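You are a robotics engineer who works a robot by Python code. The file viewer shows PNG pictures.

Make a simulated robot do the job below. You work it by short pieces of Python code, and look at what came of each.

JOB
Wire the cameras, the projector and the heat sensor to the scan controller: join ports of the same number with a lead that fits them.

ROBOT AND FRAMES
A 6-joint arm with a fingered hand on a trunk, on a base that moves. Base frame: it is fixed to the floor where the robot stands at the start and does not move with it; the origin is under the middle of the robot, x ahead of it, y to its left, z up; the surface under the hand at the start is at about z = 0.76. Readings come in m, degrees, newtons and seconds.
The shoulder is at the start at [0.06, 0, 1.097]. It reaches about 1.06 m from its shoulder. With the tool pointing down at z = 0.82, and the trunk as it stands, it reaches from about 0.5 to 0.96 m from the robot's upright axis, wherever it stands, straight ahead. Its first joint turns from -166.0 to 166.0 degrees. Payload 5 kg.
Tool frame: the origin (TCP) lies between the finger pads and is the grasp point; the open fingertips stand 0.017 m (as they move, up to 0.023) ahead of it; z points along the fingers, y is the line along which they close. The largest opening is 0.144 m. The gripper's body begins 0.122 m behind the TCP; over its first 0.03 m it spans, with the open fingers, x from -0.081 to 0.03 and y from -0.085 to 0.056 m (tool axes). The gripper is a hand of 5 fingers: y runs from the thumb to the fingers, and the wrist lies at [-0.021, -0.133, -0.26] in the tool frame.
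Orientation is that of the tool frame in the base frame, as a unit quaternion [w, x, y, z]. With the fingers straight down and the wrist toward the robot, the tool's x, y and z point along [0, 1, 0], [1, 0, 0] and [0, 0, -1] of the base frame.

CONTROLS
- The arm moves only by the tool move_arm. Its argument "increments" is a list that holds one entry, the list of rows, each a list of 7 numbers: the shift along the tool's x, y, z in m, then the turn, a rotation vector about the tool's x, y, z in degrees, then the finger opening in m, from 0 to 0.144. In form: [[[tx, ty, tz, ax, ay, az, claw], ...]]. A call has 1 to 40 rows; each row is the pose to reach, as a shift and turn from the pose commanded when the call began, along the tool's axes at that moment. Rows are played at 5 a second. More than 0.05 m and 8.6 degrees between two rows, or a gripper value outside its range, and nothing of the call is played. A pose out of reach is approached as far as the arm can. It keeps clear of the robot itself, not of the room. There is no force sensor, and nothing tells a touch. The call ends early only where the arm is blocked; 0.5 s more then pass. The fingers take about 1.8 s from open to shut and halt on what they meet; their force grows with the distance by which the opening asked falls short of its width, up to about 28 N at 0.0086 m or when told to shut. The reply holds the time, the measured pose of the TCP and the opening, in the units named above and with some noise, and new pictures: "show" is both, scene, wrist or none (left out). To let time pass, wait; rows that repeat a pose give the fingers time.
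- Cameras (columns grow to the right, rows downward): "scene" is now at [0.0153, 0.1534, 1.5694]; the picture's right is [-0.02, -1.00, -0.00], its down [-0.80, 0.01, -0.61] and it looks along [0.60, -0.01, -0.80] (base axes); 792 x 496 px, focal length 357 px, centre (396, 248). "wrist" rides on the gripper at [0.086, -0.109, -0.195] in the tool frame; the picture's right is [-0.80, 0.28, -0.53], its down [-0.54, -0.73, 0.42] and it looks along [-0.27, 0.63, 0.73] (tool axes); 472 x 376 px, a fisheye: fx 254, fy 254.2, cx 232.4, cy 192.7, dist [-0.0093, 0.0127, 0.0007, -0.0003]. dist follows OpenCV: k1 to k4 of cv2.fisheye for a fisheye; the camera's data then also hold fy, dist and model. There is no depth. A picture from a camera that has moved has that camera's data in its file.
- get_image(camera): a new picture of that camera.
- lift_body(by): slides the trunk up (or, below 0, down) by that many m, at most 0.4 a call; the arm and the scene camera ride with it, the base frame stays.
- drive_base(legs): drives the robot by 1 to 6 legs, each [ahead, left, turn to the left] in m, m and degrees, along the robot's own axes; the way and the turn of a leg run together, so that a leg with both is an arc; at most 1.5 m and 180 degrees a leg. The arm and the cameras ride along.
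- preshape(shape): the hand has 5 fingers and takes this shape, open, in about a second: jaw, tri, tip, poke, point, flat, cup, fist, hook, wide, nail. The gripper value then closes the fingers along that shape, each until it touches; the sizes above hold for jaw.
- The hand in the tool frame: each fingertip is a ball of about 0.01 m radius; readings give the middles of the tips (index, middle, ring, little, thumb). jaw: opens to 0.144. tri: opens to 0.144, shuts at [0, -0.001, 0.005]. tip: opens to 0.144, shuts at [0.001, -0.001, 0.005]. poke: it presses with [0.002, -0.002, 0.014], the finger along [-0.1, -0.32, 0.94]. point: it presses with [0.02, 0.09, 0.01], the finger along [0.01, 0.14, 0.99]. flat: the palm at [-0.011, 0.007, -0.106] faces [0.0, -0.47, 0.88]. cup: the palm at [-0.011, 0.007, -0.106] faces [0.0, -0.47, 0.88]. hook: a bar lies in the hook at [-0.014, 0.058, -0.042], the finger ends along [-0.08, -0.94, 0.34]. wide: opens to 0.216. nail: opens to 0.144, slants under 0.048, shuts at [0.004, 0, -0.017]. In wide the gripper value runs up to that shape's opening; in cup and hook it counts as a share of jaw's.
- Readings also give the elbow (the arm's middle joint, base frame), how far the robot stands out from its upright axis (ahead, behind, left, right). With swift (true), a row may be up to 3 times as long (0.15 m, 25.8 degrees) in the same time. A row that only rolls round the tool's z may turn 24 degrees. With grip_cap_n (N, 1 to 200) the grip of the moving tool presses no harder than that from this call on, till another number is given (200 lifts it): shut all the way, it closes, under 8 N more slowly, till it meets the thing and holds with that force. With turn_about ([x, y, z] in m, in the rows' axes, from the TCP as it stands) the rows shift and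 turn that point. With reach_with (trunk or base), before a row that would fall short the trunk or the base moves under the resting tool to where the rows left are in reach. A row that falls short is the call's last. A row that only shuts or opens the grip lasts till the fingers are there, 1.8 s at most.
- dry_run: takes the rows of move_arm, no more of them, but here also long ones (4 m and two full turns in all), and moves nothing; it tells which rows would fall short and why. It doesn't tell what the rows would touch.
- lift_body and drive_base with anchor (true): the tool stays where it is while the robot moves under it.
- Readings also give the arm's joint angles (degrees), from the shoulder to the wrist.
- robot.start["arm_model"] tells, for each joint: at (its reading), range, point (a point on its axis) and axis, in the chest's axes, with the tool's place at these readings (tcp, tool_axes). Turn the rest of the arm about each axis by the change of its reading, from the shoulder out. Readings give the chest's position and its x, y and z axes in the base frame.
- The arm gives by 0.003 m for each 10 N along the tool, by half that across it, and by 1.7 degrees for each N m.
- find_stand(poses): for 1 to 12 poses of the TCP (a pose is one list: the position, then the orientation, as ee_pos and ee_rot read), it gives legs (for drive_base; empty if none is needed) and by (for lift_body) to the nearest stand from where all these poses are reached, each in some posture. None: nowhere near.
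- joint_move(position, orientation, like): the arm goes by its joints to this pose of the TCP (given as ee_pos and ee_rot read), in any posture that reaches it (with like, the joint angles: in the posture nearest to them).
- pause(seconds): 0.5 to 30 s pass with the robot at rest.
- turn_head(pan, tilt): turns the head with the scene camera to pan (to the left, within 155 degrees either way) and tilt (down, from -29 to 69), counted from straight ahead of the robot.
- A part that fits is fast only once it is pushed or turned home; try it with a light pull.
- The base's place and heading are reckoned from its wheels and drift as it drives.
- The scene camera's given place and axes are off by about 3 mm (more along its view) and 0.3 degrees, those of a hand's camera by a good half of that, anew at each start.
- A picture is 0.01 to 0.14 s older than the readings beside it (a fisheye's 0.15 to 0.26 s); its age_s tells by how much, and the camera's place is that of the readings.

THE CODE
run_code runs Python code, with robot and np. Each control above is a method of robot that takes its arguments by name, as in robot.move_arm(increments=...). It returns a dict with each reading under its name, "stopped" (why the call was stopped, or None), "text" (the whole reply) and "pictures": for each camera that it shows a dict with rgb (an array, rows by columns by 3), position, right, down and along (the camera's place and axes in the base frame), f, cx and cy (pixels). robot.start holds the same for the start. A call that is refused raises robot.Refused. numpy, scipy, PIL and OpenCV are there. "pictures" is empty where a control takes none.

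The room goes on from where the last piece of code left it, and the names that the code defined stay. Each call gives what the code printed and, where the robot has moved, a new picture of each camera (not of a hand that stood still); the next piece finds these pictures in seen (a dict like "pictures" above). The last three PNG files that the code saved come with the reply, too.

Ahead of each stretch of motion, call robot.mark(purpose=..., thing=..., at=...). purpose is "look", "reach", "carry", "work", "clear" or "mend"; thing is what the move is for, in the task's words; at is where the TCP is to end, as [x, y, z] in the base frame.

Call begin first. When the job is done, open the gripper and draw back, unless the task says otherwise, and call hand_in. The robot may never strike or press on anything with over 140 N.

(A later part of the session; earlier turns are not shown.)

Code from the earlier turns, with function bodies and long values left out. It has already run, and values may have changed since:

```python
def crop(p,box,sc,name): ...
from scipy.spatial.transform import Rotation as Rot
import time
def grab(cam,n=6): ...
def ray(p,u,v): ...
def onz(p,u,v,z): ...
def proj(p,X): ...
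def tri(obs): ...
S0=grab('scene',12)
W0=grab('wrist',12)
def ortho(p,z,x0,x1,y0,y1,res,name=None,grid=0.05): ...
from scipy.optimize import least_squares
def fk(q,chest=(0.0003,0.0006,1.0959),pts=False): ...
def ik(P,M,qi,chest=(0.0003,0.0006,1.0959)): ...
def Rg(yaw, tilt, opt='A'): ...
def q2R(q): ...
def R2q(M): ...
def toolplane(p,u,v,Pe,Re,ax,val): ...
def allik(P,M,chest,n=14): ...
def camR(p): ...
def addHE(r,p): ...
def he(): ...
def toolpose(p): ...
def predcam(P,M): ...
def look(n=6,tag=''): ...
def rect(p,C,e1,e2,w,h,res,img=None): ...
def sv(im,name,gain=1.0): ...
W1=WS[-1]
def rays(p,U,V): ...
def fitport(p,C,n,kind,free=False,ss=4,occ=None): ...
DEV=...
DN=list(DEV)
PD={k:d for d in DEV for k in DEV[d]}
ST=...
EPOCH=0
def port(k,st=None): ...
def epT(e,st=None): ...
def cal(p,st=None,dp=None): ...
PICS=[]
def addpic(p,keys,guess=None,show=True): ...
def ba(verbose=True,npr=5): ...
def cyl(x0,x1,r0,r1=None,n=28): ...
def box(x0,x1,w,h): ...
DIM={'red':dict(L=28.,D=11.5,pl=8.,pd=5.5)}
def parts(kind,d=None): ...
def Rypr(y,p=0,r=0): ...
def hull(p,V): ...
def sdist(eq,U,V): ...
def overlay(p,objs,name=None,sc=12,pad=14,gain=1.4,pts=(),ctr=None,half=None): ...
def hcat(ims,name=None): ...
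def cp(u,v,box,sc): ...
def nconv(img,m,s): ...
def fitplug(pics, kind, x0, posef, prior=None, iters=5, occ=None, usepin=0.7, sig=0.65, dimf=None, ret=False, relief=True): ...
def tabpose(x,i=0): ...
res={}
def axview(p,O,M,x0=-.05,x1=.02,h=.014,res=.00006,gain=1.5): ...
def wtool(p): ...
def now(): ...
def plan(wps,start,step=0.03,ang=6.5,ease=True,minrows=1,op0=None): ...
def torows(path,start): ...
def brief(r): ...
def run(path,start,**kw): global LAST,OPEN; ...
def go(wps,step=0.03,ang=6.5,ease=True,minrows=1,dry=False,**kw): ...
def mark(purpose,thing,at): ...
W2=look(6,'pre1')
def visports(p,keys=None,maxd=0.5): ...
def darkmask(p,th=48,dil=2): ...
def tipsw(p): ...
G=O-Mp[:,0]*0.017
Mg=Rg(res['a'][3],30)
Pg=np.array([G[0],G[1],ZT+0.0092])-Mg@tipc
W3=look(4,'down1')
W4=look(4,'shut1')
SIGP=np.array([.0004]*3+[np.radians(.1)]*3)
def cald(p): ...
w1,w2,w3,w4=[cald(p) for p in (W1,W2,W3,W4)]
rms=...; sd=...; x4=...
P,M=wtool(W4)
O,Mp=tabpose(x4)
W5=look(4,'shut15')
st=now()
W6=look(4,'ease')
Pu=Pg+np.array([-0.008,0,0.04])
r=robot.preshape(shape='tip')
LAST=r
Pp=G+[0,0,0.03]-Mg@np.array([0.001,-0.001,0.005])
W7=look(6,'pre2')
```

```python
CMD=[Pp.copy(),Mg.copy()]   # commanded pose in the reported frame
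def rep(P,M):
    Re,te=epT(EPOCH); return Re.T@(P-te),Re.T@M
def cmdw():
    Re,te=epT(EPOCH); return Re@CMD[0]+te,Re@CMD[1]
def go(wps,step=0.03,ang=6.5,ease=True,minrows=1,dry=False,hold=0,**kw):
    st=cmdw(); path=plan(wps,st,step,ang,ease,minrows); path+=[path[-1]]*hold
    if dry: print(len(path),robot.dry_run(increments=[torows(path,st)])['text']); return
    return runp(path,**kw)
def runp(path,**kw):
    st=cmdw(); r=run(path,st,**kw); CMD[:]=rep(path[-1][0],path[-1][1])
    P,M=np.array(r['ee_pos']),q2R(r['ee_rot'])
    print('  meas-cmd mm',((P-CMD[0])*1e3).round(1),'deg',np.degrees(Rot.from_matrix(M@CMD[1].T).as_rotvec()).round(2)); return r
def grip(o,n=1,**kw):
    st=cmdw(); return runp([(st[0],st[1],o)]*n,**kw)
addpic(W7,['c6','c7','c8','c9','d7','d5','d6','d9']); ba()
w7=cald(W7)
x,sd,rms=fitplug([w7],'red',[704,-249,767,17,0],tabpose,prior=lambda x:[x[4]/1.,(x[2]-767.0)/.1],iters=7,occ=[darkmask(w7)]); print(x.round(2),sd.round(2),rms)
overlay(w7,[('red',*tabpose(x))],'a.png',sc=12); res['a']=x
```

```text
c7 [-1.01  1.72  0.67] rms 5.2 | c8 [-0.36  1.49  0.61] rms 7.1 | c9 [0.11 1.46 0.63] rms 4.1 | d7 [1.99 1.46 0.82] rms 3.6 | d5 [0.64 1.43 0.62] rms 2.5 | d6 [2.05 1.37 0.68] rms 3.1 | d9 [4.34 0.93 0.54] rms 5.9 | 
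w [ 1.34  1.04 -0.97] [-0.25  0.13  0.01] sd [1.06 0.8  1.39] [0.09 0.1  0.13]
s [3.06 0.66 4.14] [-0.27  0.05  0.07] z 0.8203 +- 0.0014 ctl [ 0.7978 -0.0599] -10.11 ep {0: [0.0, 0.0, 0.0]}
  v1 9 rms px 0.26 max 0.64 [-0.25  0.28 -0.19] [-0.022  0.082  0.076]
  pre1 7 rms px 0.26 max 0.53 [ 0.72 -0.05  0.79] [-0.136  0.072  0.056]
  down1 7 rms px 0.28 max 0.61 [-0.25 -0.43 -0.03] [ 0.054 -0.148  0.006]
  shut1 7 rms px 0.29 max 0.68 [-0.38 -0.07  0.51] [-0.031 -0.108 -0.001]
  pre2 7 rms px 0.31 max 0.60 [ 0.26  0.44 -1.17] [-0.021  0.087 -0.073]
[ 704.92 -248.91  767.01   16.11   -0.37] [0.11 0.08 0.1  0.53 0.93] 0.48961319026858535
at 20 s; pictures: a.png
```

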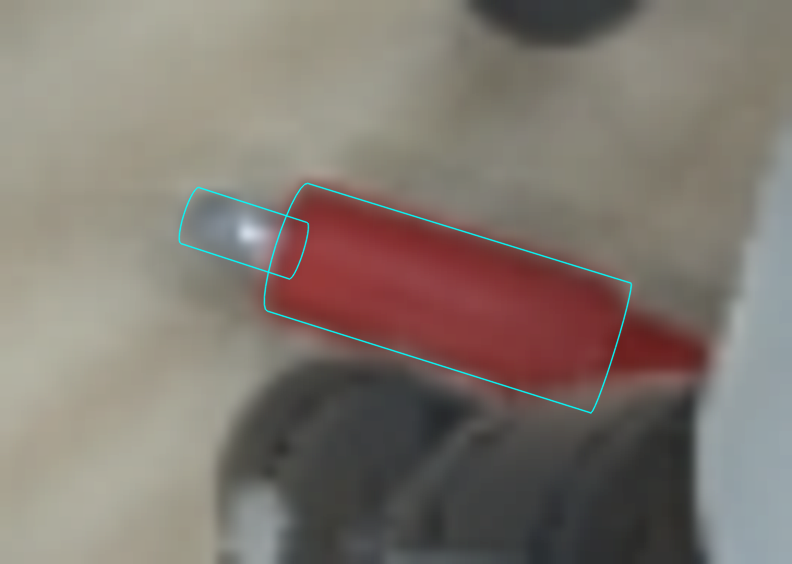

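```python
ZT=0.761
O,Mp=tabpose(res['a']); G=O-Mp[:,0]*0.017; Mg=Rg(res['a'][3],30)
tipc=np.array([0.0003,-0.001,0.005])
Pg=np.array([G[0],G[1],ZT+0.008])-Mg@tipc
mark('reach','red lead plug for controller port 7',Pg)
go([(Pg,Mg,0.022)],step=0.012,minrows=5)
W8=look(4,'down2'); print(tipsw(W8))
crop(W8,(170,190,290,300),8,'a.png')
```

```text
t 21.4 stopped None pos [0.6863, -0.255, 0.7775] open 0.0221 tips [0.0011, 0.0198, 0.0051] [0.0014, -0.0214, 0.0035] q [20.9, 40.2, 0.0, 113.1, 45.0, -25.8, 27.7] trunk [-0.506, 0.084]
  meas-cmd mm [0.1 0.4 4.3] deg [0.25 0.05 0.27]
[array([ 0.69515621, -0.27381279,  0.77401213]), array([ 0.68296503, -0.23446186,  0.77573531])]
at 21 s; pictures: scene, wrist, a.png
```

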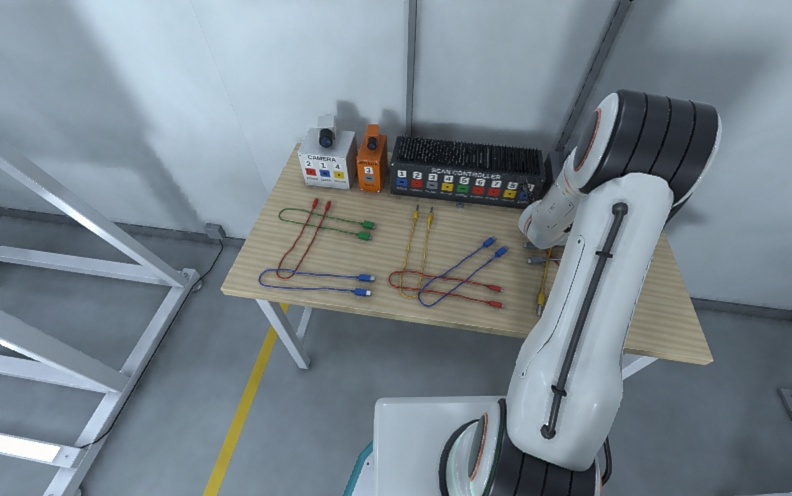

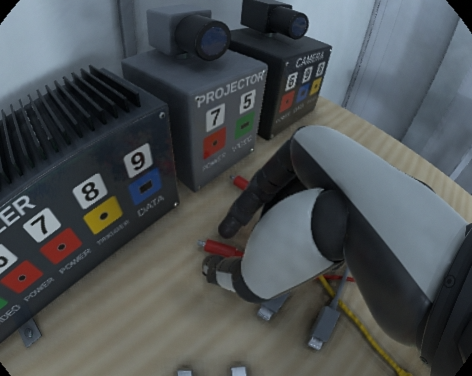

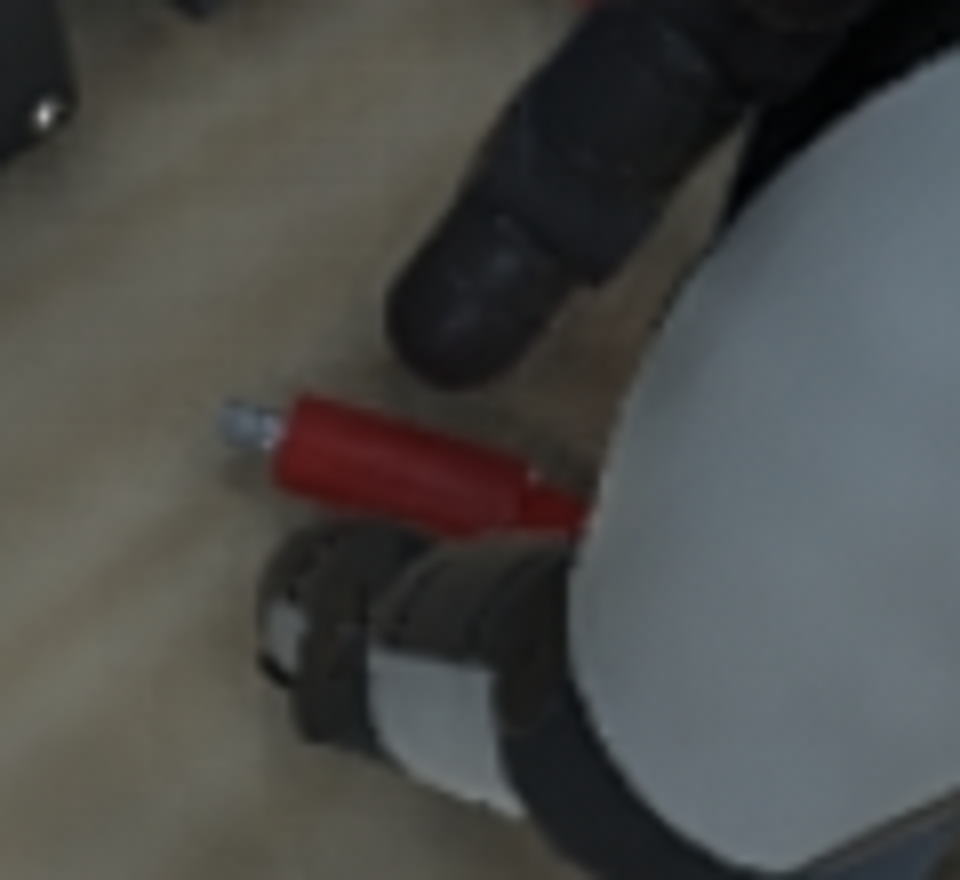

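```python
grip(0.0,1,grip_cap_n=12)
W9=look(4,'shut2'); crop(W9,(170,190,290,300),8,'a.png')
P,M=cmdw()
mark('carry','red lead plug for controller port 7',P+[0,0,0.035])
go([(P+[0,0,0.035],M,0.0)],step=0.009)
W10=look(6,'lift2'); crop(W10,(170,190,290,300),8,'b.png')
```

```text
t 22.1 stopped None pos [0.6863, -0.2543, 0.7781] open 0.0086 tips [0.0008, 0.0145, 0.0056] [0.0018, -0.0203, 0.0052] q [20.9, 40.1, 0.0, 113.1, 44.9, -25.5, 27.6] trunk [-0.506, 0.084]
  meas-cmd mm [0.1 1.1 4.9] deg [0.36 0.07 0.29]
t 24.1 stopped None pos [0.6874, -0.2539, 0.8078] open 0.0 tips [0.0036, 0.0053, 0.0052] [0.0014, -0.0088, 0.0032] q [20.5, 35.9, 0.0, 114.3, 51.1, -23.5, 20.3] trunk [-0.506, 0.084]
  meas-cmd mm [ 1.2  1.5 -0.4] deg [-0.07  0.15  0.06]
at 24 s; pictures: scene, wrist, a.png, b.png
```

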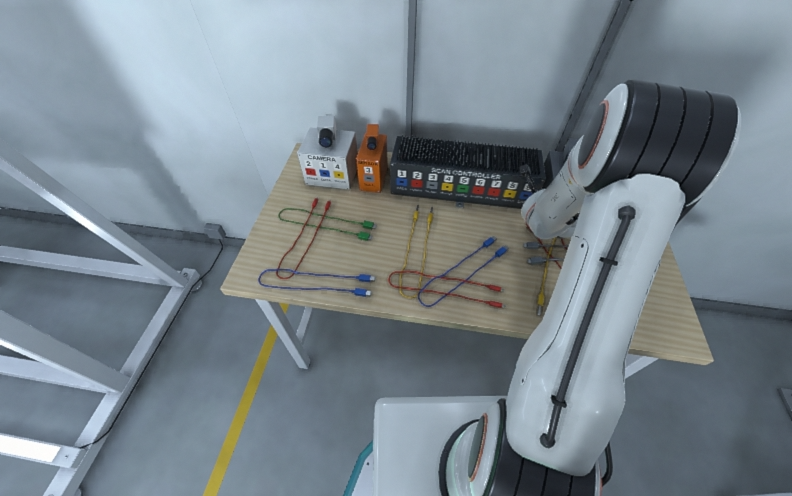

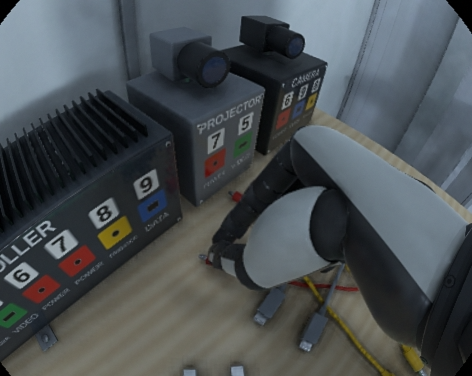

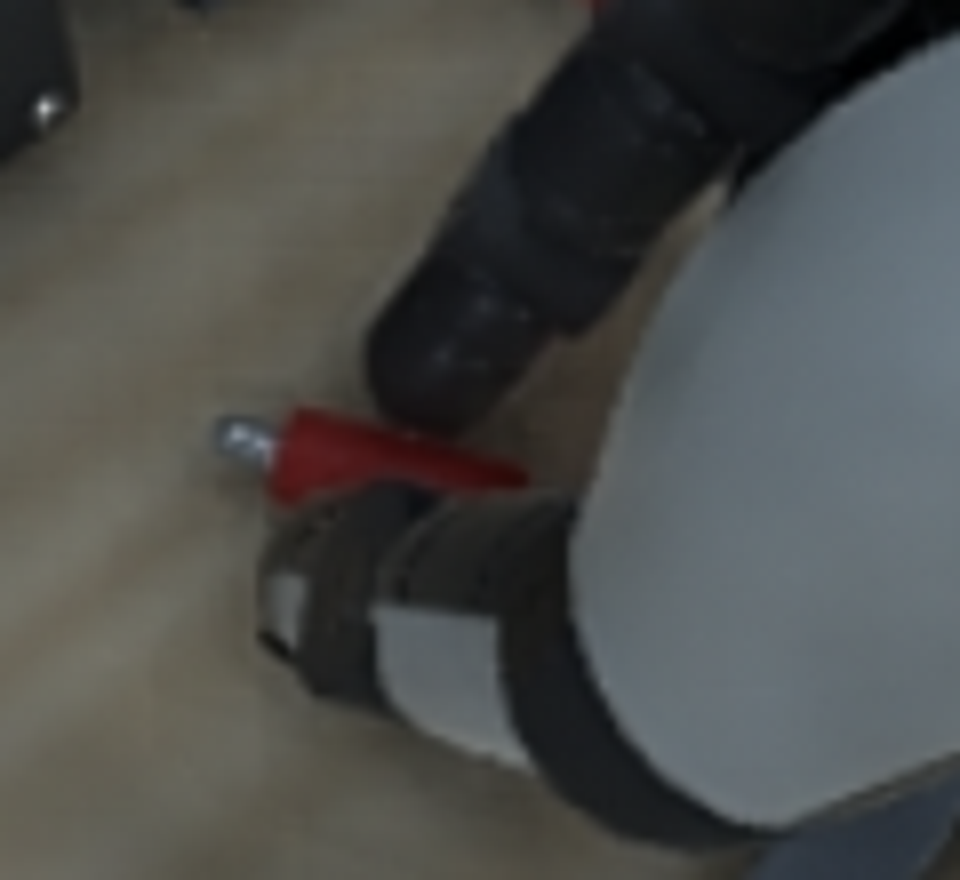

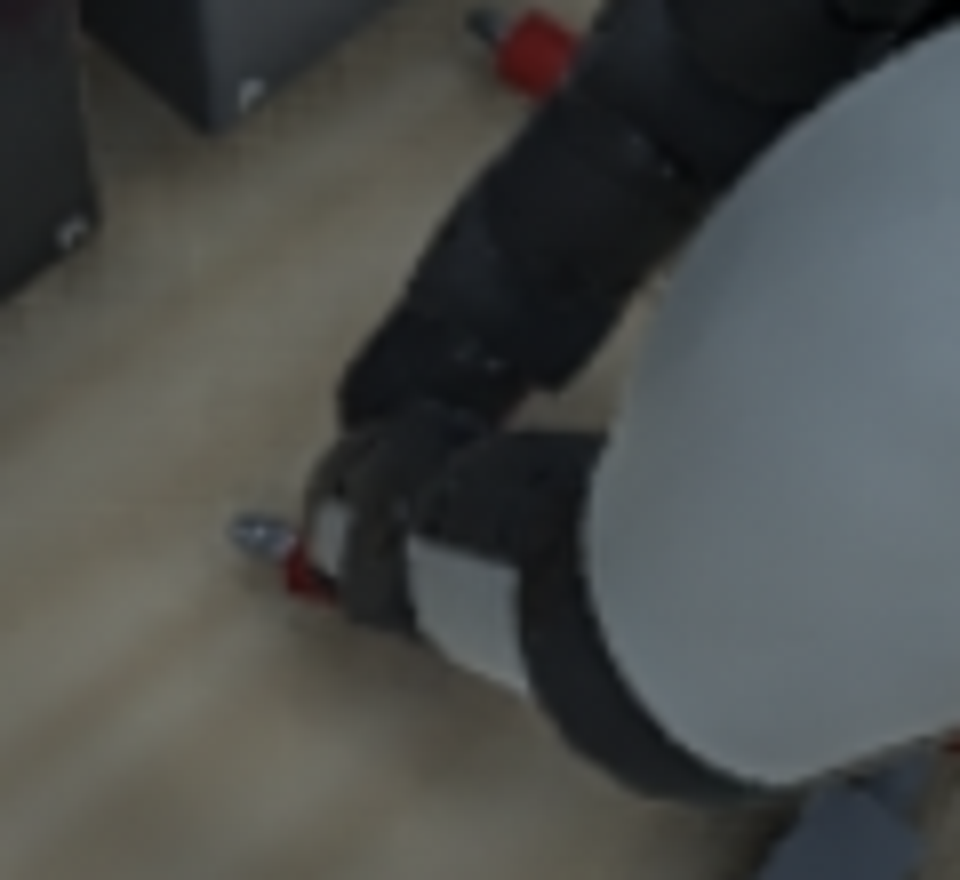

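```python
for p in (W5,W6): addpic(p,['c7','c8','c9','d7','d5','d6','d9'],show=False)
addpic(W10,['c6','c7','c8','c9','d7','d5','d6','d9'],show=False); ba(npr=3)
ims=[]
for p in (W3,W4,W5,W6):
    w=cald(p); x,sd,rms=fitplug([w],'red',[713,-279,767,27,0],tabpose,prior=lambda x:[x[4]/.3,(x[2]-767.0)/.1,(x[3]-27)/1.],iters=7,occ=[darkmask(w,60)])
    P,M=wtool(p); O,Mp=tabpose(x); c=O-Mp[:,0]*.016
    T=tipsw(p)
    print(p['tag'],x.round(1),'b rel index tip: right %.1f up %.1f fwd %.1f'%((c-T[0])@M[:,1]*1e3,(c-T[0])[2]*1e3,(c-T[0])@Mp[:,0]*1e3),p['tips'][0])
    ims.append(overlay(w,[('red',O,Mp)],sc=6,pad=10,gain=2))
hcat(ims,'a.png')
for p,e in [(q,None) for q in PICS[-6:]]:
    w=cald(p); print(p['tag'],{k:(proj(w,port(k)[0])-uv).round(2).tolist() for k,uv in p['obs'].items()})
im=np.clip(255*(W2['rgb']/255.)**.45,0,255).astype(np.uint8); crop({'rgb':im},(185,130,335,330),6,'b.png')
```

```text
w [ 1.37  0.87 -0.89] [-0.29  0.13  0.05] sd [1.05 0.78 1.37] [0.08 0.1  0.12]
s [3.66 0.67 4.14] [-0.25  0.03  0.11] z 0.8206 +- 0.0014 ctl [ 0.7978 -0.0601] -10.19 ep {0: [0.0, 0.0, 0.0]}
  shut15 7 rms px 0.29 max 0.69 [-0.36 -0.08  0.35] [-0.012 -0.08   0.006]
  ease 7 rms px 0.27 max 0.65 [-0.12  0.09  0.14] [-0.042 -0.05  -0.014]
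  lift2 8 rms px 0.30 max 0.56 [-0.02  0.15 -0.2 ] [ 0.006  0.046 -0.004]
down1 [ 713.3 -279.5  767.    27.4   -0. ] b rel index tip: right 13.7 up -12.6 fwd 0.4 [ 0.0037  0.02   -0.0185]
shut1 [ 712.1 -276.6  767.    33.2   -0.1] b rel index tip: right 18.8 up -13.3 fwd -2.2 [ 0.005   0.0126 -0.0185]
shut15 [ 712.3 -277.1  767.    27.9   -0.1] b rel index tip: right 17.4 up -13.4 fwd -0.7 [ 0.005   0.0126 -0.0185]
ease [ 712.4 -277.4  767.    28.8   -0.1] b rel index tip: right 17.9 up -13.8 fwd -2.2 [ 0.0055  0.0133 -0.0187]
down1 {'c7': [-0.04, 0.12], 'c8': [0.01, -0.14], 'c9': [-0.0, -0.0], 'd7': [0.49, -0.34], 'd5': [-0.6, 0.31], 'd6': [-0.25, 0.2], 'd9': [0.28, -0.18]}
shut1 {'c7': [0.04, 0.1], 'c8': [0.0, -0.17], 'c9': [-0.06, 0.04], 'd7': [0.4, -0.29], 'd5': [-0.67, 0.31], 'd6': [-0.26, 0.22], 'd9': [0.35, -0.19]}
pre2 {'c7': [-0.1, 0.16], 'c8': [-0.0, -0.04], 'c9': [0.03, -0.04], 'd7': [0.55, -0.3], 'd5': [-0.5, 0.39], 'd6': [-0.2, 0.19], 'd9': [0.49, -0.39]}
shut15 {'c7': [0.04, 0.09], 'c8': [0.0, -0.18], 'c9': [-0.08, 0.05], 'd7': [0.4, -0.27], 'd5': [-0.69, 0.39], 'd6': [-0.23, 0.18], 'd9': [0.35, -0.21]}
ease {'c7': [0.03, 0.12], 'c8': [0.01, -0.11], 'c9': [-0.07, -0.02], 'd7': [0.42, -0.25], 'd5': [-0.65, 0.31], 'd6': [-0.23, 0.21], 'd9': [0.36, -0.18]}
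lift2 {'c6': [0.04, 0.01], 'c7': [-0.03, 0.11], 'c8': [0.01, -0.11], 'c9': [-0.09, 0.01], 'd7': [0.56, -0.36], 'd5': [-0.51, 0.46], 'd6': [-0.2, 0.25], 'd9': [0.48, -0.34]}
at 24 s; pictures: a.png, b.png
```

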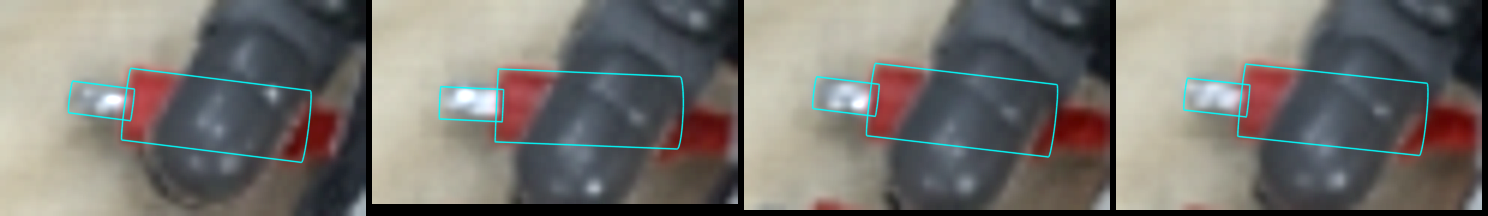

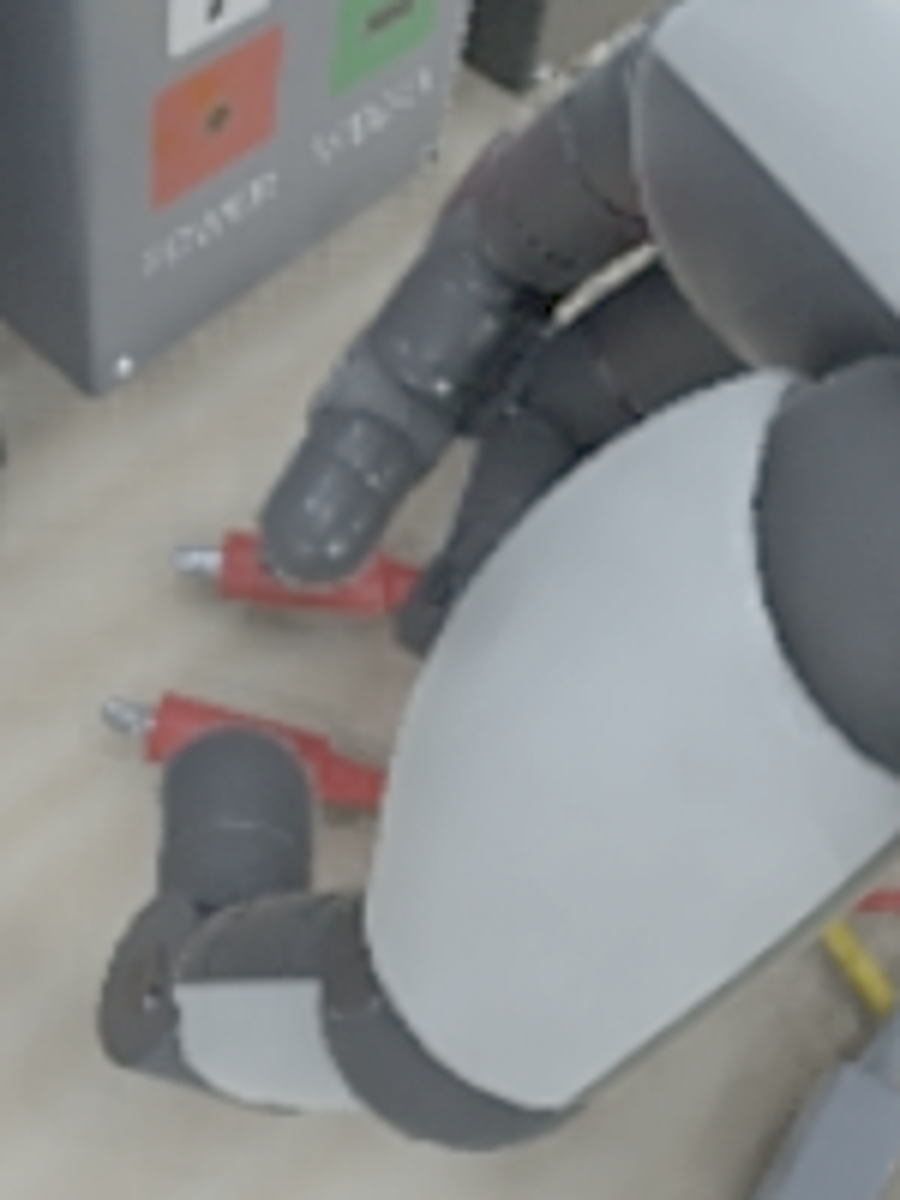

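```python
PK=list(PD); ST['off']={k:0. for k in PK}
def port(k,st=None):
    st=st or ST; d=PD[k]; x,y,a,dz=st['dev'][d]; n=np.array([np.cos(a),np.sin(a),0]); l=np.array([-n[1],n[0],0])
    i=DEV[d].index(k); return np.array([x,y,st['z']+dz])+l*(0.046*((len(DEV[d])-1)/2-i)+st['off'][k]),n
def ba(verbose=True,npr=3):
    eps=[e for e in ST['ep'] if e!=0]
    def unpack(x):
        st=dict(w=x[:6],s=x[6:12],z=x[12],dev={d:x[13+4*i:17+4*i] for i,d in enumerate(DN)},ep={0:np.zeros(3)},off=dict(zip(PK,x[33:51])))
        o=51
        for e in eps: st['ep'][e]=x[o:o+3];o+=3
        return st,x[o:].reshape(-1,6)
    x0=np.concatenate([ST['w'],ST['s'],[ST['z']]]+[ST['dev'][d] for d in DN]+[[ST['off'][k] for k in PK]]+[ST['ep'][e] for e in eps]+[p.get('dp',np.zeros(6)) for p in PICS])
    ng=51+3*len(eps)
    def f(x,det=False):
        st,dps=unpack(x); out=[st['w'][:3]/.0015,st['w'][3:]/np.radians(.2),st['s'][:3]/.003,st['s'][3:]/np.radians(.35)]
        a=st['dev']['ctl'][2]; n=np.array([np.cos(a),np.sin(a)])
        out.append([st['dev'][d][3]/.00005 for d in DN]); out.append([(st['dev'][d][2]-a)/np.radians(.03) for d in DN])
        out.append([(st['dev'][d][:2]-st['dev']['ctl'][:2])@n/.0001 for d in DN]); out.append(x[33:51]/.003)
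        o=x[33:42]; out.append((o[2:]-2*o[1:-1]+o[:-2])/.0001)
        for e in eps: out.append(st['ep'][e]/[.05,.05,.05])
        f.n0=sum(len(a) for a in out)
        PP={k:port(k,st)[0] for k in PD}; dd=[]
        for p,dp in zip(PICS,dps):
            out.append(dp/SIGP)
            if not p['obs']: dd.append(np.zeros((0,2))); continue
            e=proj(cal(p,st,dp),np.array([PP[k] for k in p['obs']]))-np.array(list(p['obs'].values()))
            out.append(e.ravel()/.1); dd.append(e)
        return dd if det else np.concatenate(out)
    def jac(x):
        f0=f(x); J=np.zeros((len(f0),len(x))); h=1e-6
        for j in range(ng): y=x.copy();y[j]+=h;J[:,j]=(f(y)-f0)/h
        for j in range(6):
            y=x.copy();y[ng+j::6]+=h;d=(f(y)-f0)/h;o=f.n0
            for i,p in enumerate(PICS):
                m=6+2*len(p['obs']);J[o:o+m,ng+6*i+j]=d[o:o+m];o+=m
        return J
    r=least_squares(f,x0,jac=jac,x_scale=1e-3,loss='soft_l1',f_scale=2.5,max_nfev=12)
    st,dps=unpack(r.x); ST.update(st)
    for p,dp in zip(PICS,dps): p['dp']=dp
    cov=np.linalg.inv(r.jac.T@r.jac); sd=np.sqrt(np.diag(cov))
    if verbose:
        print('w',(st['w'][:3]*1e3).round(2),np.degrees(st['w'][3:]).round(2),'sd',(sd[:3]*1e3).round(2),np.degrees(sd[3:6]).round(2))
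        print('s',(st['s'][:3]*1e3).round(2),np.degrees(st['s'][3:]).round(2),'z %.4f +- %.4f'%(st['z'],sd[12]),'ctl',st['dev']['ctl'][:2].round(4),np.degrees(st['dev']['ctl'][2]).round(2),'ep',{e:(v*[1e3,1e3,57.3]).round(2).tolist() for e,v in st['ep'].items() if e==EPOCH})
        for p,e in list(zip(PICS,f(r.x,True)))[-npr:]: print(' ',p.get('tag'),len(e),'rms px %.2f max %.2f'%(np.sqrt((e**2).mean()),abs(e).max()) if len(e) else '',(p['dp'][:3]*1e3).round(2),np.degrees(p['dp'][3:]).round(3))
t0=time.time(); ba(npr=12); print(time.time()-t0,{k:round(v*1e3,2) for k,v in ST['off'].items()})
crop(W10,(235,270,345,360),10,'a.png'); crop(W1,(125,330,205,376),12,'b.png'); crop(W0,(45,150,125,230),12,'c.png')
```

```text
w [ 0.96  1.75 -1.15] [-0.19  0.19  0.03] sd [1.05 0.96 1.41] [0.08 0.1  0.14]
s [3.16 0.71 4.12] [-0.28  0.04  0.07] z 0.8203 +- 0.0016 ctl [ 0.7975 -0.0597] -10.11 ep {0: [0.0, 0.0, 0.0]}
  s0 18 rms px 0.04 max 0.16 [0.05 0.01 0.06] [-0.022  0.003  0.005]
  start 15 rms px 0.04 max 0.10 [ 0.08 -0.01 -0.06] [ 0.086 -0.018 -0.076]
  v1 9 rms px 0.07 max 0.18 [-0.06  0.2  -0.31] [-0.038  0.076  0.069]
  pre1 7 rms px 0.06 max 0.11 [ 0.97 -0.11  0.67] [-0.13   0.079  0.059]
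  down1 7 rms px 0.05 max 0.11 [-0.04 -0.54 -0.14] [ 0.06  -0.129  0.009]
  shut1 7 rms px 0.06 max 0.15 [-0.29 -0.12  0.46] [-0.012 -0.073  0.009]
  pre2 7 rms px 0.06 max 0.14 [ 0.39  0.42 -1.5 ] [-0.004  0.135 -0.076]
  shut15 7 rms px 0.06 max 0.16 [-0.47 -0.06  0.45] [-0.004 -0.059  0.018]
  ease 7 rms px 0.05 max 0.10 [-0.18  0.09  0.2 ] [-0.037 -0.036 -0.003]
  lift2 8 rms px 0.07 max 0.13 [-0.08  0.22 -0.36] [ 0.025  0.075 -0.003]
3.2761781215667725 {'c1': np.float64(0.03), 'c2': np.float64(0.01), 'c3': np.float64(-0.01), 'c4': np.float64(-0.03), 'c5': np.float64(-0.04), 'c6': np.float64(-0.03), 'c7': np.float64(-0.0), 'c8': np.float64(0.07), 'c9': np.float64(0.0), 'd2': np.float64(-1.03), 'd1': np.float64(-0.07), 'd4': np.float64(1.09), 'd3': np.float64(0.0), 'd7': np.float64(1.0), 'd5': np.float64(-1.01), 'd6': np.float64(-1.24), 'd9': np.float64(0.2), 'd8': np.float64(1.04)}
at 24 s; pictures: a.png, b.png, c.png
```

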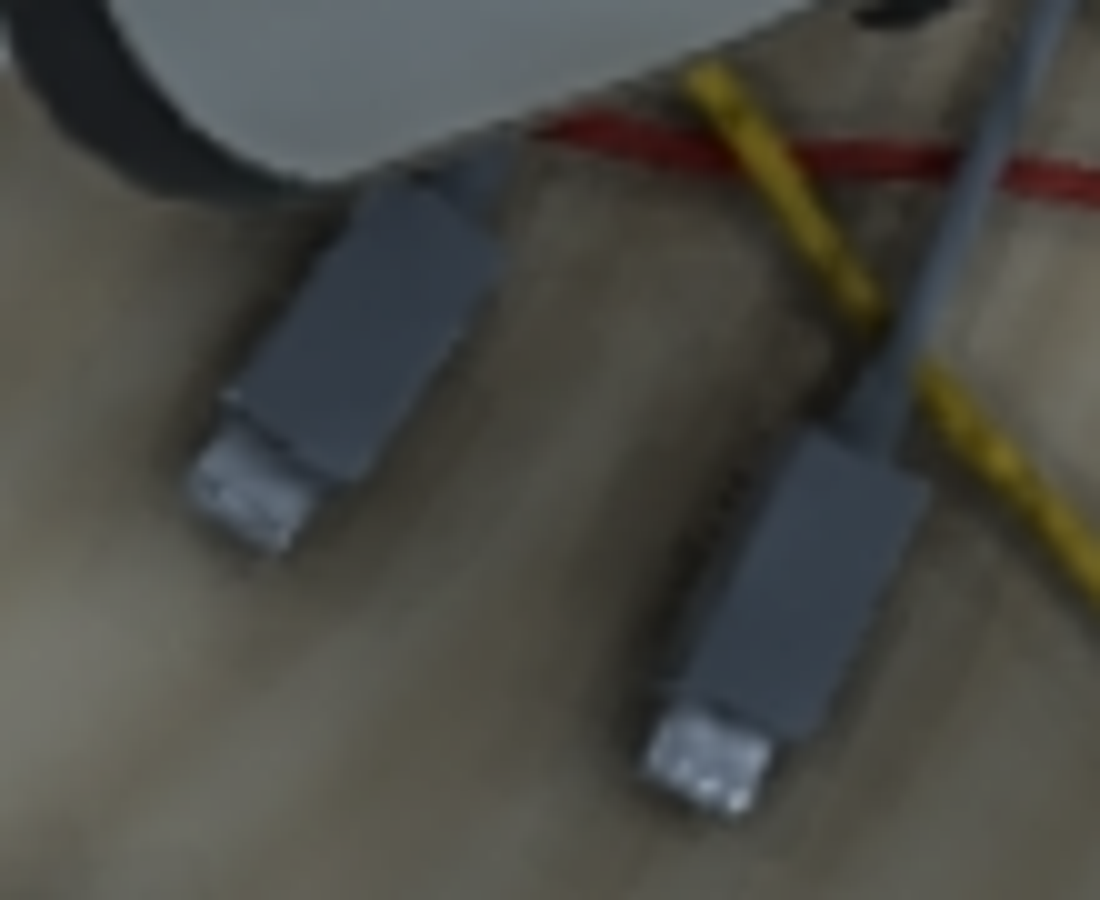

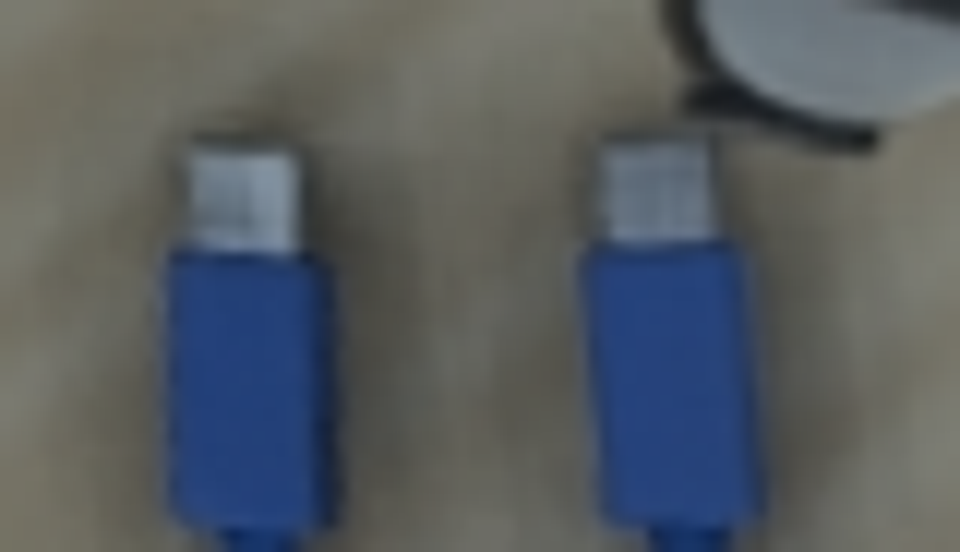

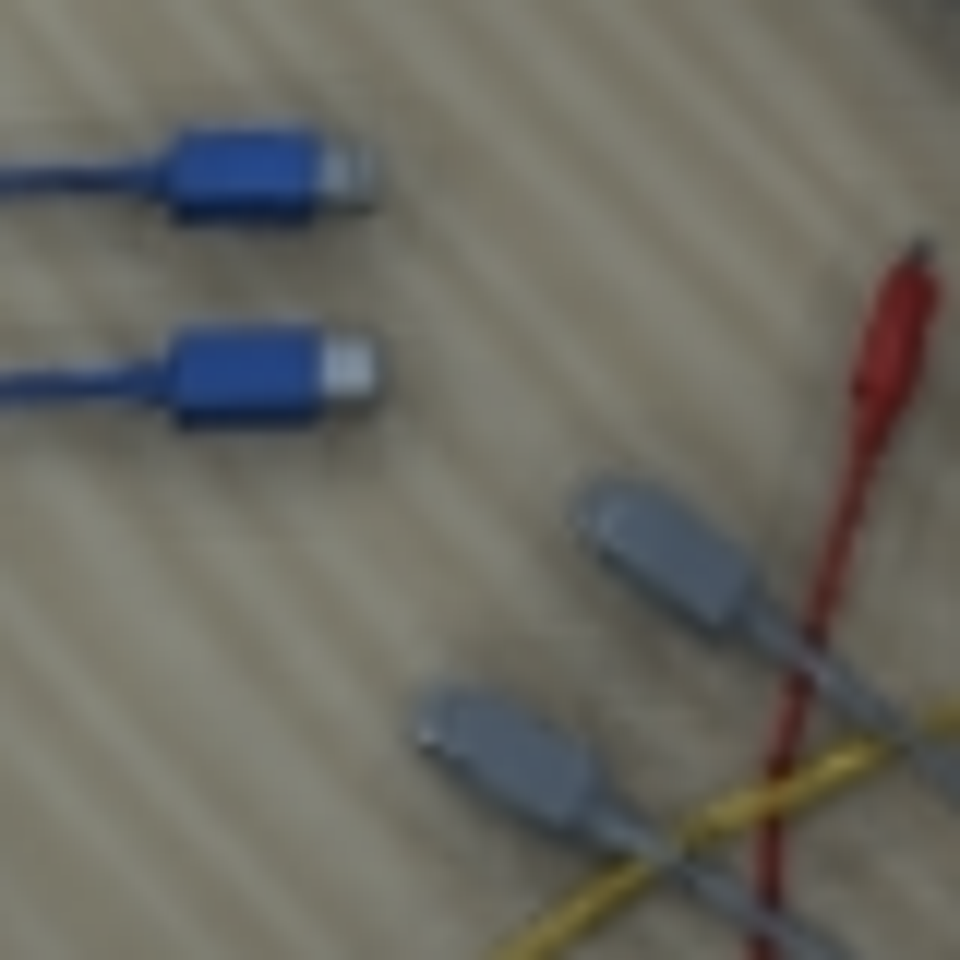

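```python
DIM['blue']=dict(L=30.,W=16.,H=12.,pl=13.,pw=11.7,ph=8.); DIM['grey']=dict(L=30.,W=16.,H=9.,pl=12.,pw=12.,ph=4.5); DIM['green']=dict(L=30.,W=21.,H=10.,pl=9.,pw=14.,ph=4.5); DIM['yellow']=dict(L=36.,D=13.,pl=30.,pd=6.3)
w1,w0,s0,w10,w7,w8,w2=[cald(p) for p in (W1,W0,S0,W10,W7,W8,W2)]; s0['wt']=.6; w0['wt']=.8
def init2(p,uvf,uvb,z):
    F=onz(p,*uvf,z);B=onz(p,*uvb,z); d=F-B
    return [F[0]*1e3,F[1]*1e3,np.degrees(np.arctan2(d[1],d[0]))],np.linalg.norm(d)
def dimfit(pics,kind,ini,occ=None,iters=10):
    d0=DIM[kind]
    df=lambda x:dict(L=x[5],W=x[6],H=x[7],pl=x[8],pw=d0['pw'],ph=d0['ph'])
    x,sd,rms=fitplug(pics,kind,[ini[0],ini[1],761+d0['H']/2,ini[2],0,d0['L'],d0['W'],d0['H'],d0['pl']],tabpose,prior=lambda x:[x[4]/.3,(x[5]-d0['L'])/.7,(x[6]-d0['W'])/2,(x[7]-d0['H'])/3,(x[8]-d0['pl'])/1.],dimf=df,iters=iters,occ=occ)
    print(kind,x.round(2),sd.round(2),round(rms,2)); return x
ia,La=init2(w1,cp(250,250,(125,330),12),cp(252,528,(125,330),12),.772); ib,Lb=init2(w1,cp(662,245,(125,330),12),cp(680,525,(125,330),12),.772); print(ia,La,ib,Lb)
xa=dimfit([w1,w0,s0],'blue',ia); xb=dimfit([w1,w0,s0],'blue',ib)
ig,Lg=init2(w10,cp(740,718,(235,270),10),cp(870,460,(235,270),10),.77); print(ig,Lg)
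xg=dimfit([w10,w0,s0],'grey',ig)
ob=[('blue',*tabpose(x[:5])) for x in (xa,xb)]
hcat([overlay(w1,ob,sc=8,pad=5),overlay(w0,ob,sc=10,pad=5),overlay(s0,ob,sc=10,pad=5)],'a.png');
ob=[('grey',*tabpose(xg[:5]))]
hcat([overlay(w10,ob,sc=10,pad=5),overlay(w0,ob,sc=14,pad=5),overlay(s0,ob,sc=14,pad=5)],'b.png');
```

```text
[np.float64(642.698978645906), np.float64(-132.67968850262923), np.float64(-53.46390901287989)] 0.02987215390825413 [np.float64(609.3302514275855), np.float64(-159.53364571085697), np.float64(-52.265751164745616)] 0.02977958106313874
blue [ 644.38 -131.03  765.35  -51.92   -0.01   29.41   14.38   11.84   10.86] [0.11 0.09 0.33 0.23 0.29 0.15 0.19 0.64 0.17] 0.8
blue [ 610.02 -159.12  765.57  -51.2     0.01   29.61   15.23   11.26   12.93] [0.08 0.07 0.27 0.2  0.29 0.15 0.1  0.55 0.26] 0.63
[np.float64(567.5483354122655), np.float64(-223.0390623259308), np.float64(89.12348763058078)] 0.031035572329115656
grey [ 568.2  -222.02  767.82   87.85   -0.2    31.     12.83   15.61   11.41] [0.11 0.21 0.29 0.3  0.33 0.31 0.26 0.95 0.32] 0.52
at 24 s; pictures: a.png, b.png
```

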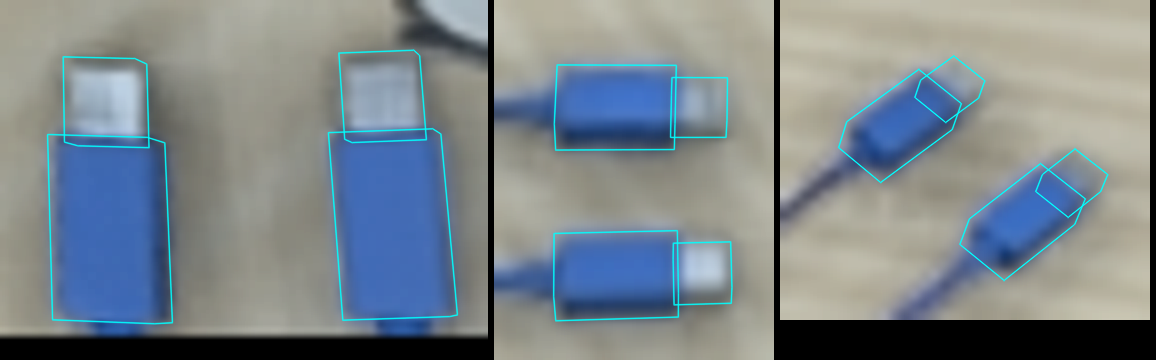

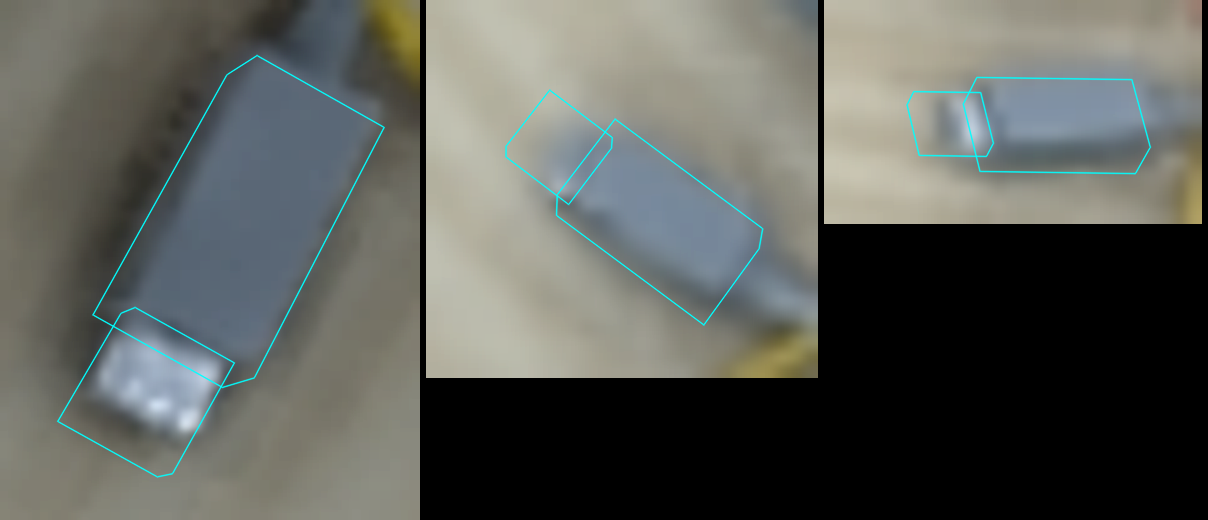

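```python
DIM['blue']=dict(L=30.,W=15.,H=12.,pl=12.,pw=11.5,ph=8.); ZT=0.760
NT=np.array([0.004,-0.0012,-0.018])   # middle between the nail tips, tool frame
res['b2a']=np.array([644.3,-131.0,766,-52,0]); res['b2b']=np.array([610,-159.1,766,-51.2,0])
O,Mp=tabpose(res['b2a']); G=O-Mp[:,0]*0.017; Mg=Rg(res['b2a'][3],30)
Pp=np.array([G[0],G[1],ZT+0.05])-Mg@NT
mark('reach','blue lead plug for controller port 9',Pp)
r=robot.preshape(shape='nail'); LAST=r; OPEN=0.14
P,M=cmdw(); Pm=(P+Pp)/2+[-0.01,0,0.025]; Mm=Rg(-18,30)
go([(Pm,Mm,0.04),(Pp,Mg,0.018)],dry=True)
go([(Pm,Mm,0.04),(Pp,Mg,0.018)],grip_cap_n=200)
W=look(6,'pre_b2a'); print(visports(W))
crop(W,(150,170,310,310),7,'b.png')
```

```text
13 every row is in reach
fingertips at the last pose, as now bent (base frame): [[0.579, -0.171, 0.787], [0.614, -0.084, 0.844], [0.601, -0.06, 0.843], [0.59, -0.044, 0.844], [0.703, -0.073, 0.789]]
t 28.8 stopped None pos [0.6376, -0.1225, 0.7935] open 0.0191 tips [0.0037, 0.0185, -0.0152] [0.0033, -0.0206, -0.0177] q [-7.5, 50.2, 0.0, 89.0, 161.2, -85.1, 30.2] trunk [-0.506, 0.084]
  meas-cmd mm [1.3 0.2 1.1] deg [-0.25  0.23  0.11]
['c6', 'c7', 'c8', 'c9', 'd7', 'd5', 'd6']
at 29 s; pictures: scene, wrist, b.png
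```

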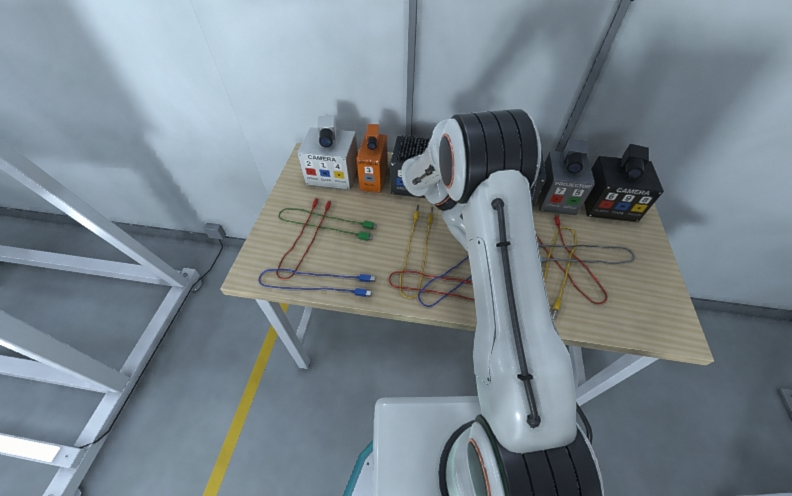

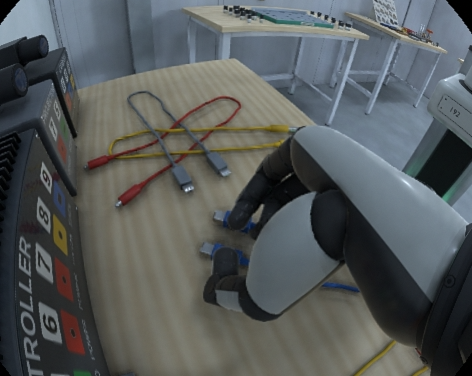

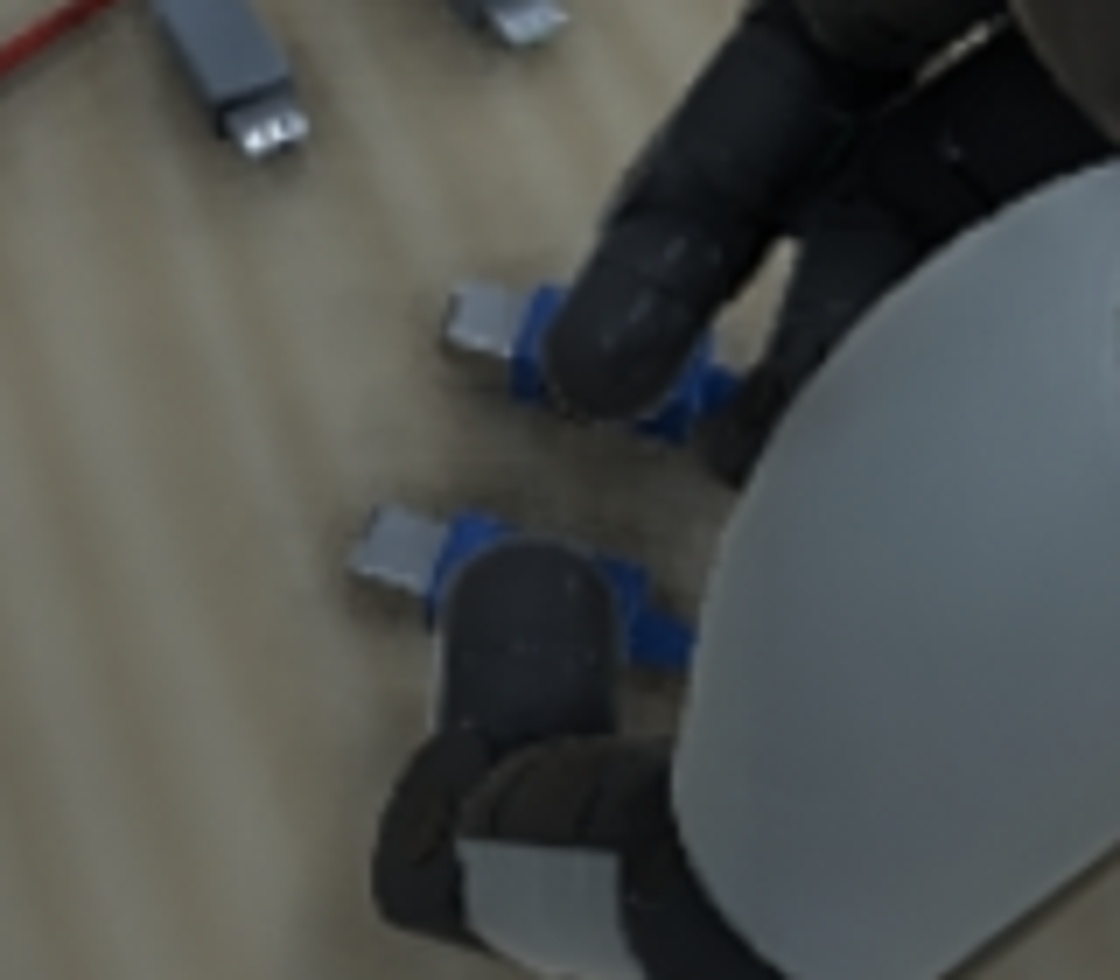

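```python
addpic(W,['c7','c8','c9']); ba()
w=cald(W); x,sd,rms=fitplug([w],'blue',res['b2a'],tabpose,prior=lambda x:[x[4]/.3,(x[2]-766.0)/.1,(x[3]+52)/.7],iters=6,occ=[darkmask(w,60)]); print(x.round(2),sd.round(2),rms)
left=Mp[:,1]
P1=np.array([G[0],G[1],ZT+0.0215])-Mg@NT-np.array([.001,0,.001]); P2=P1+left*0.018; P3=P2+[0,0,-0.010]
go([(P1,Mg,0.018),(P2,Mg,0.018),(P3,Mg,0.018)],step=0.008,dry=True)
mark('reach','blue lead plug for controller port 9',P3)
go([(P1+[0,0,.004],Mg,0.018),(P1+left*.001,Mg,0.018),(P2-left*.002,Mg,0.018),(P2+[0,0,-.003],Mg,0.018),(P3,Mg,0.018)],step=0.008)
W=look(4,'down_b2a'); print(tipsw(W))
crop(W,(170,190,290,300),8,'b.png')
```

```text
c7 [-1.76  0.26  0.41] rms 3.9 | c8 [-1.83 -0.19  0.45] rms 4.5 | c9 [-1.98  0.8  -0.01] rms 5.4 | 
w [ 1.47  1.71 -1.43] [-0.22  0.2   0.01] sd [0.57 0.93 1.2 ] [0.08 0.09 0.12]
s [3.28 0.82 3.91] [-0.29  0.04  0.06] z 0.8206 +- 0.0016 ctl [ 0.7969 -0.0598] -10.11 ep {0: [0.0, 0.0, 0.0]}
  ease 7 rms px 0.05 max 0.09 [-0.15  0.03  0.18] [-0.027 -0.033 -0.001]
  lift2 8 rms px 0.07 max 0.12 [-0.07  0.16 -0.36] [0.036 0.079 0.001]
  pre_b2a 3 rms px 0.19 max 0.28 [0.03 0.44 0.09] [-0.101  0.036 -0.051]
[ 642.69 -132.66  766.    -52.09    0.01] [0.25 0.21 0.1  0.66 0.3 ] 0.350479578939513
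10 every row is in reach
fingertips at the last pose, as now bent (base frame): [[0.633, -0.118, 0.768], [0.628, -0.072, 0.805], [0.614, -0.049, 0.804], [0.604, -0.034, 0.804], [0.663, -0.093, 0.77]]
t 30.8 stopped None pos [0.6502, -0.1107, 0.7553] open 0.0186 tips [0.0032, 0.0205, -0.0163] [0.0032, -0.0195, -0.0183] q [-8.3, 56.4, 0.0, 83.8, 161.3, -84.5, 31.1] trunk [-0.506, 0.084]
  meas-cmd mm [0.7 0.9 2.4] deg [-0.31  0.1   0.07]
[array([ 0.63066149, -0.11982768,  0.77010983]), array([ 0.66150453, -0.09433841,  0.77184315])]
at 31 s; pictures: scene, wrist, b.png
```

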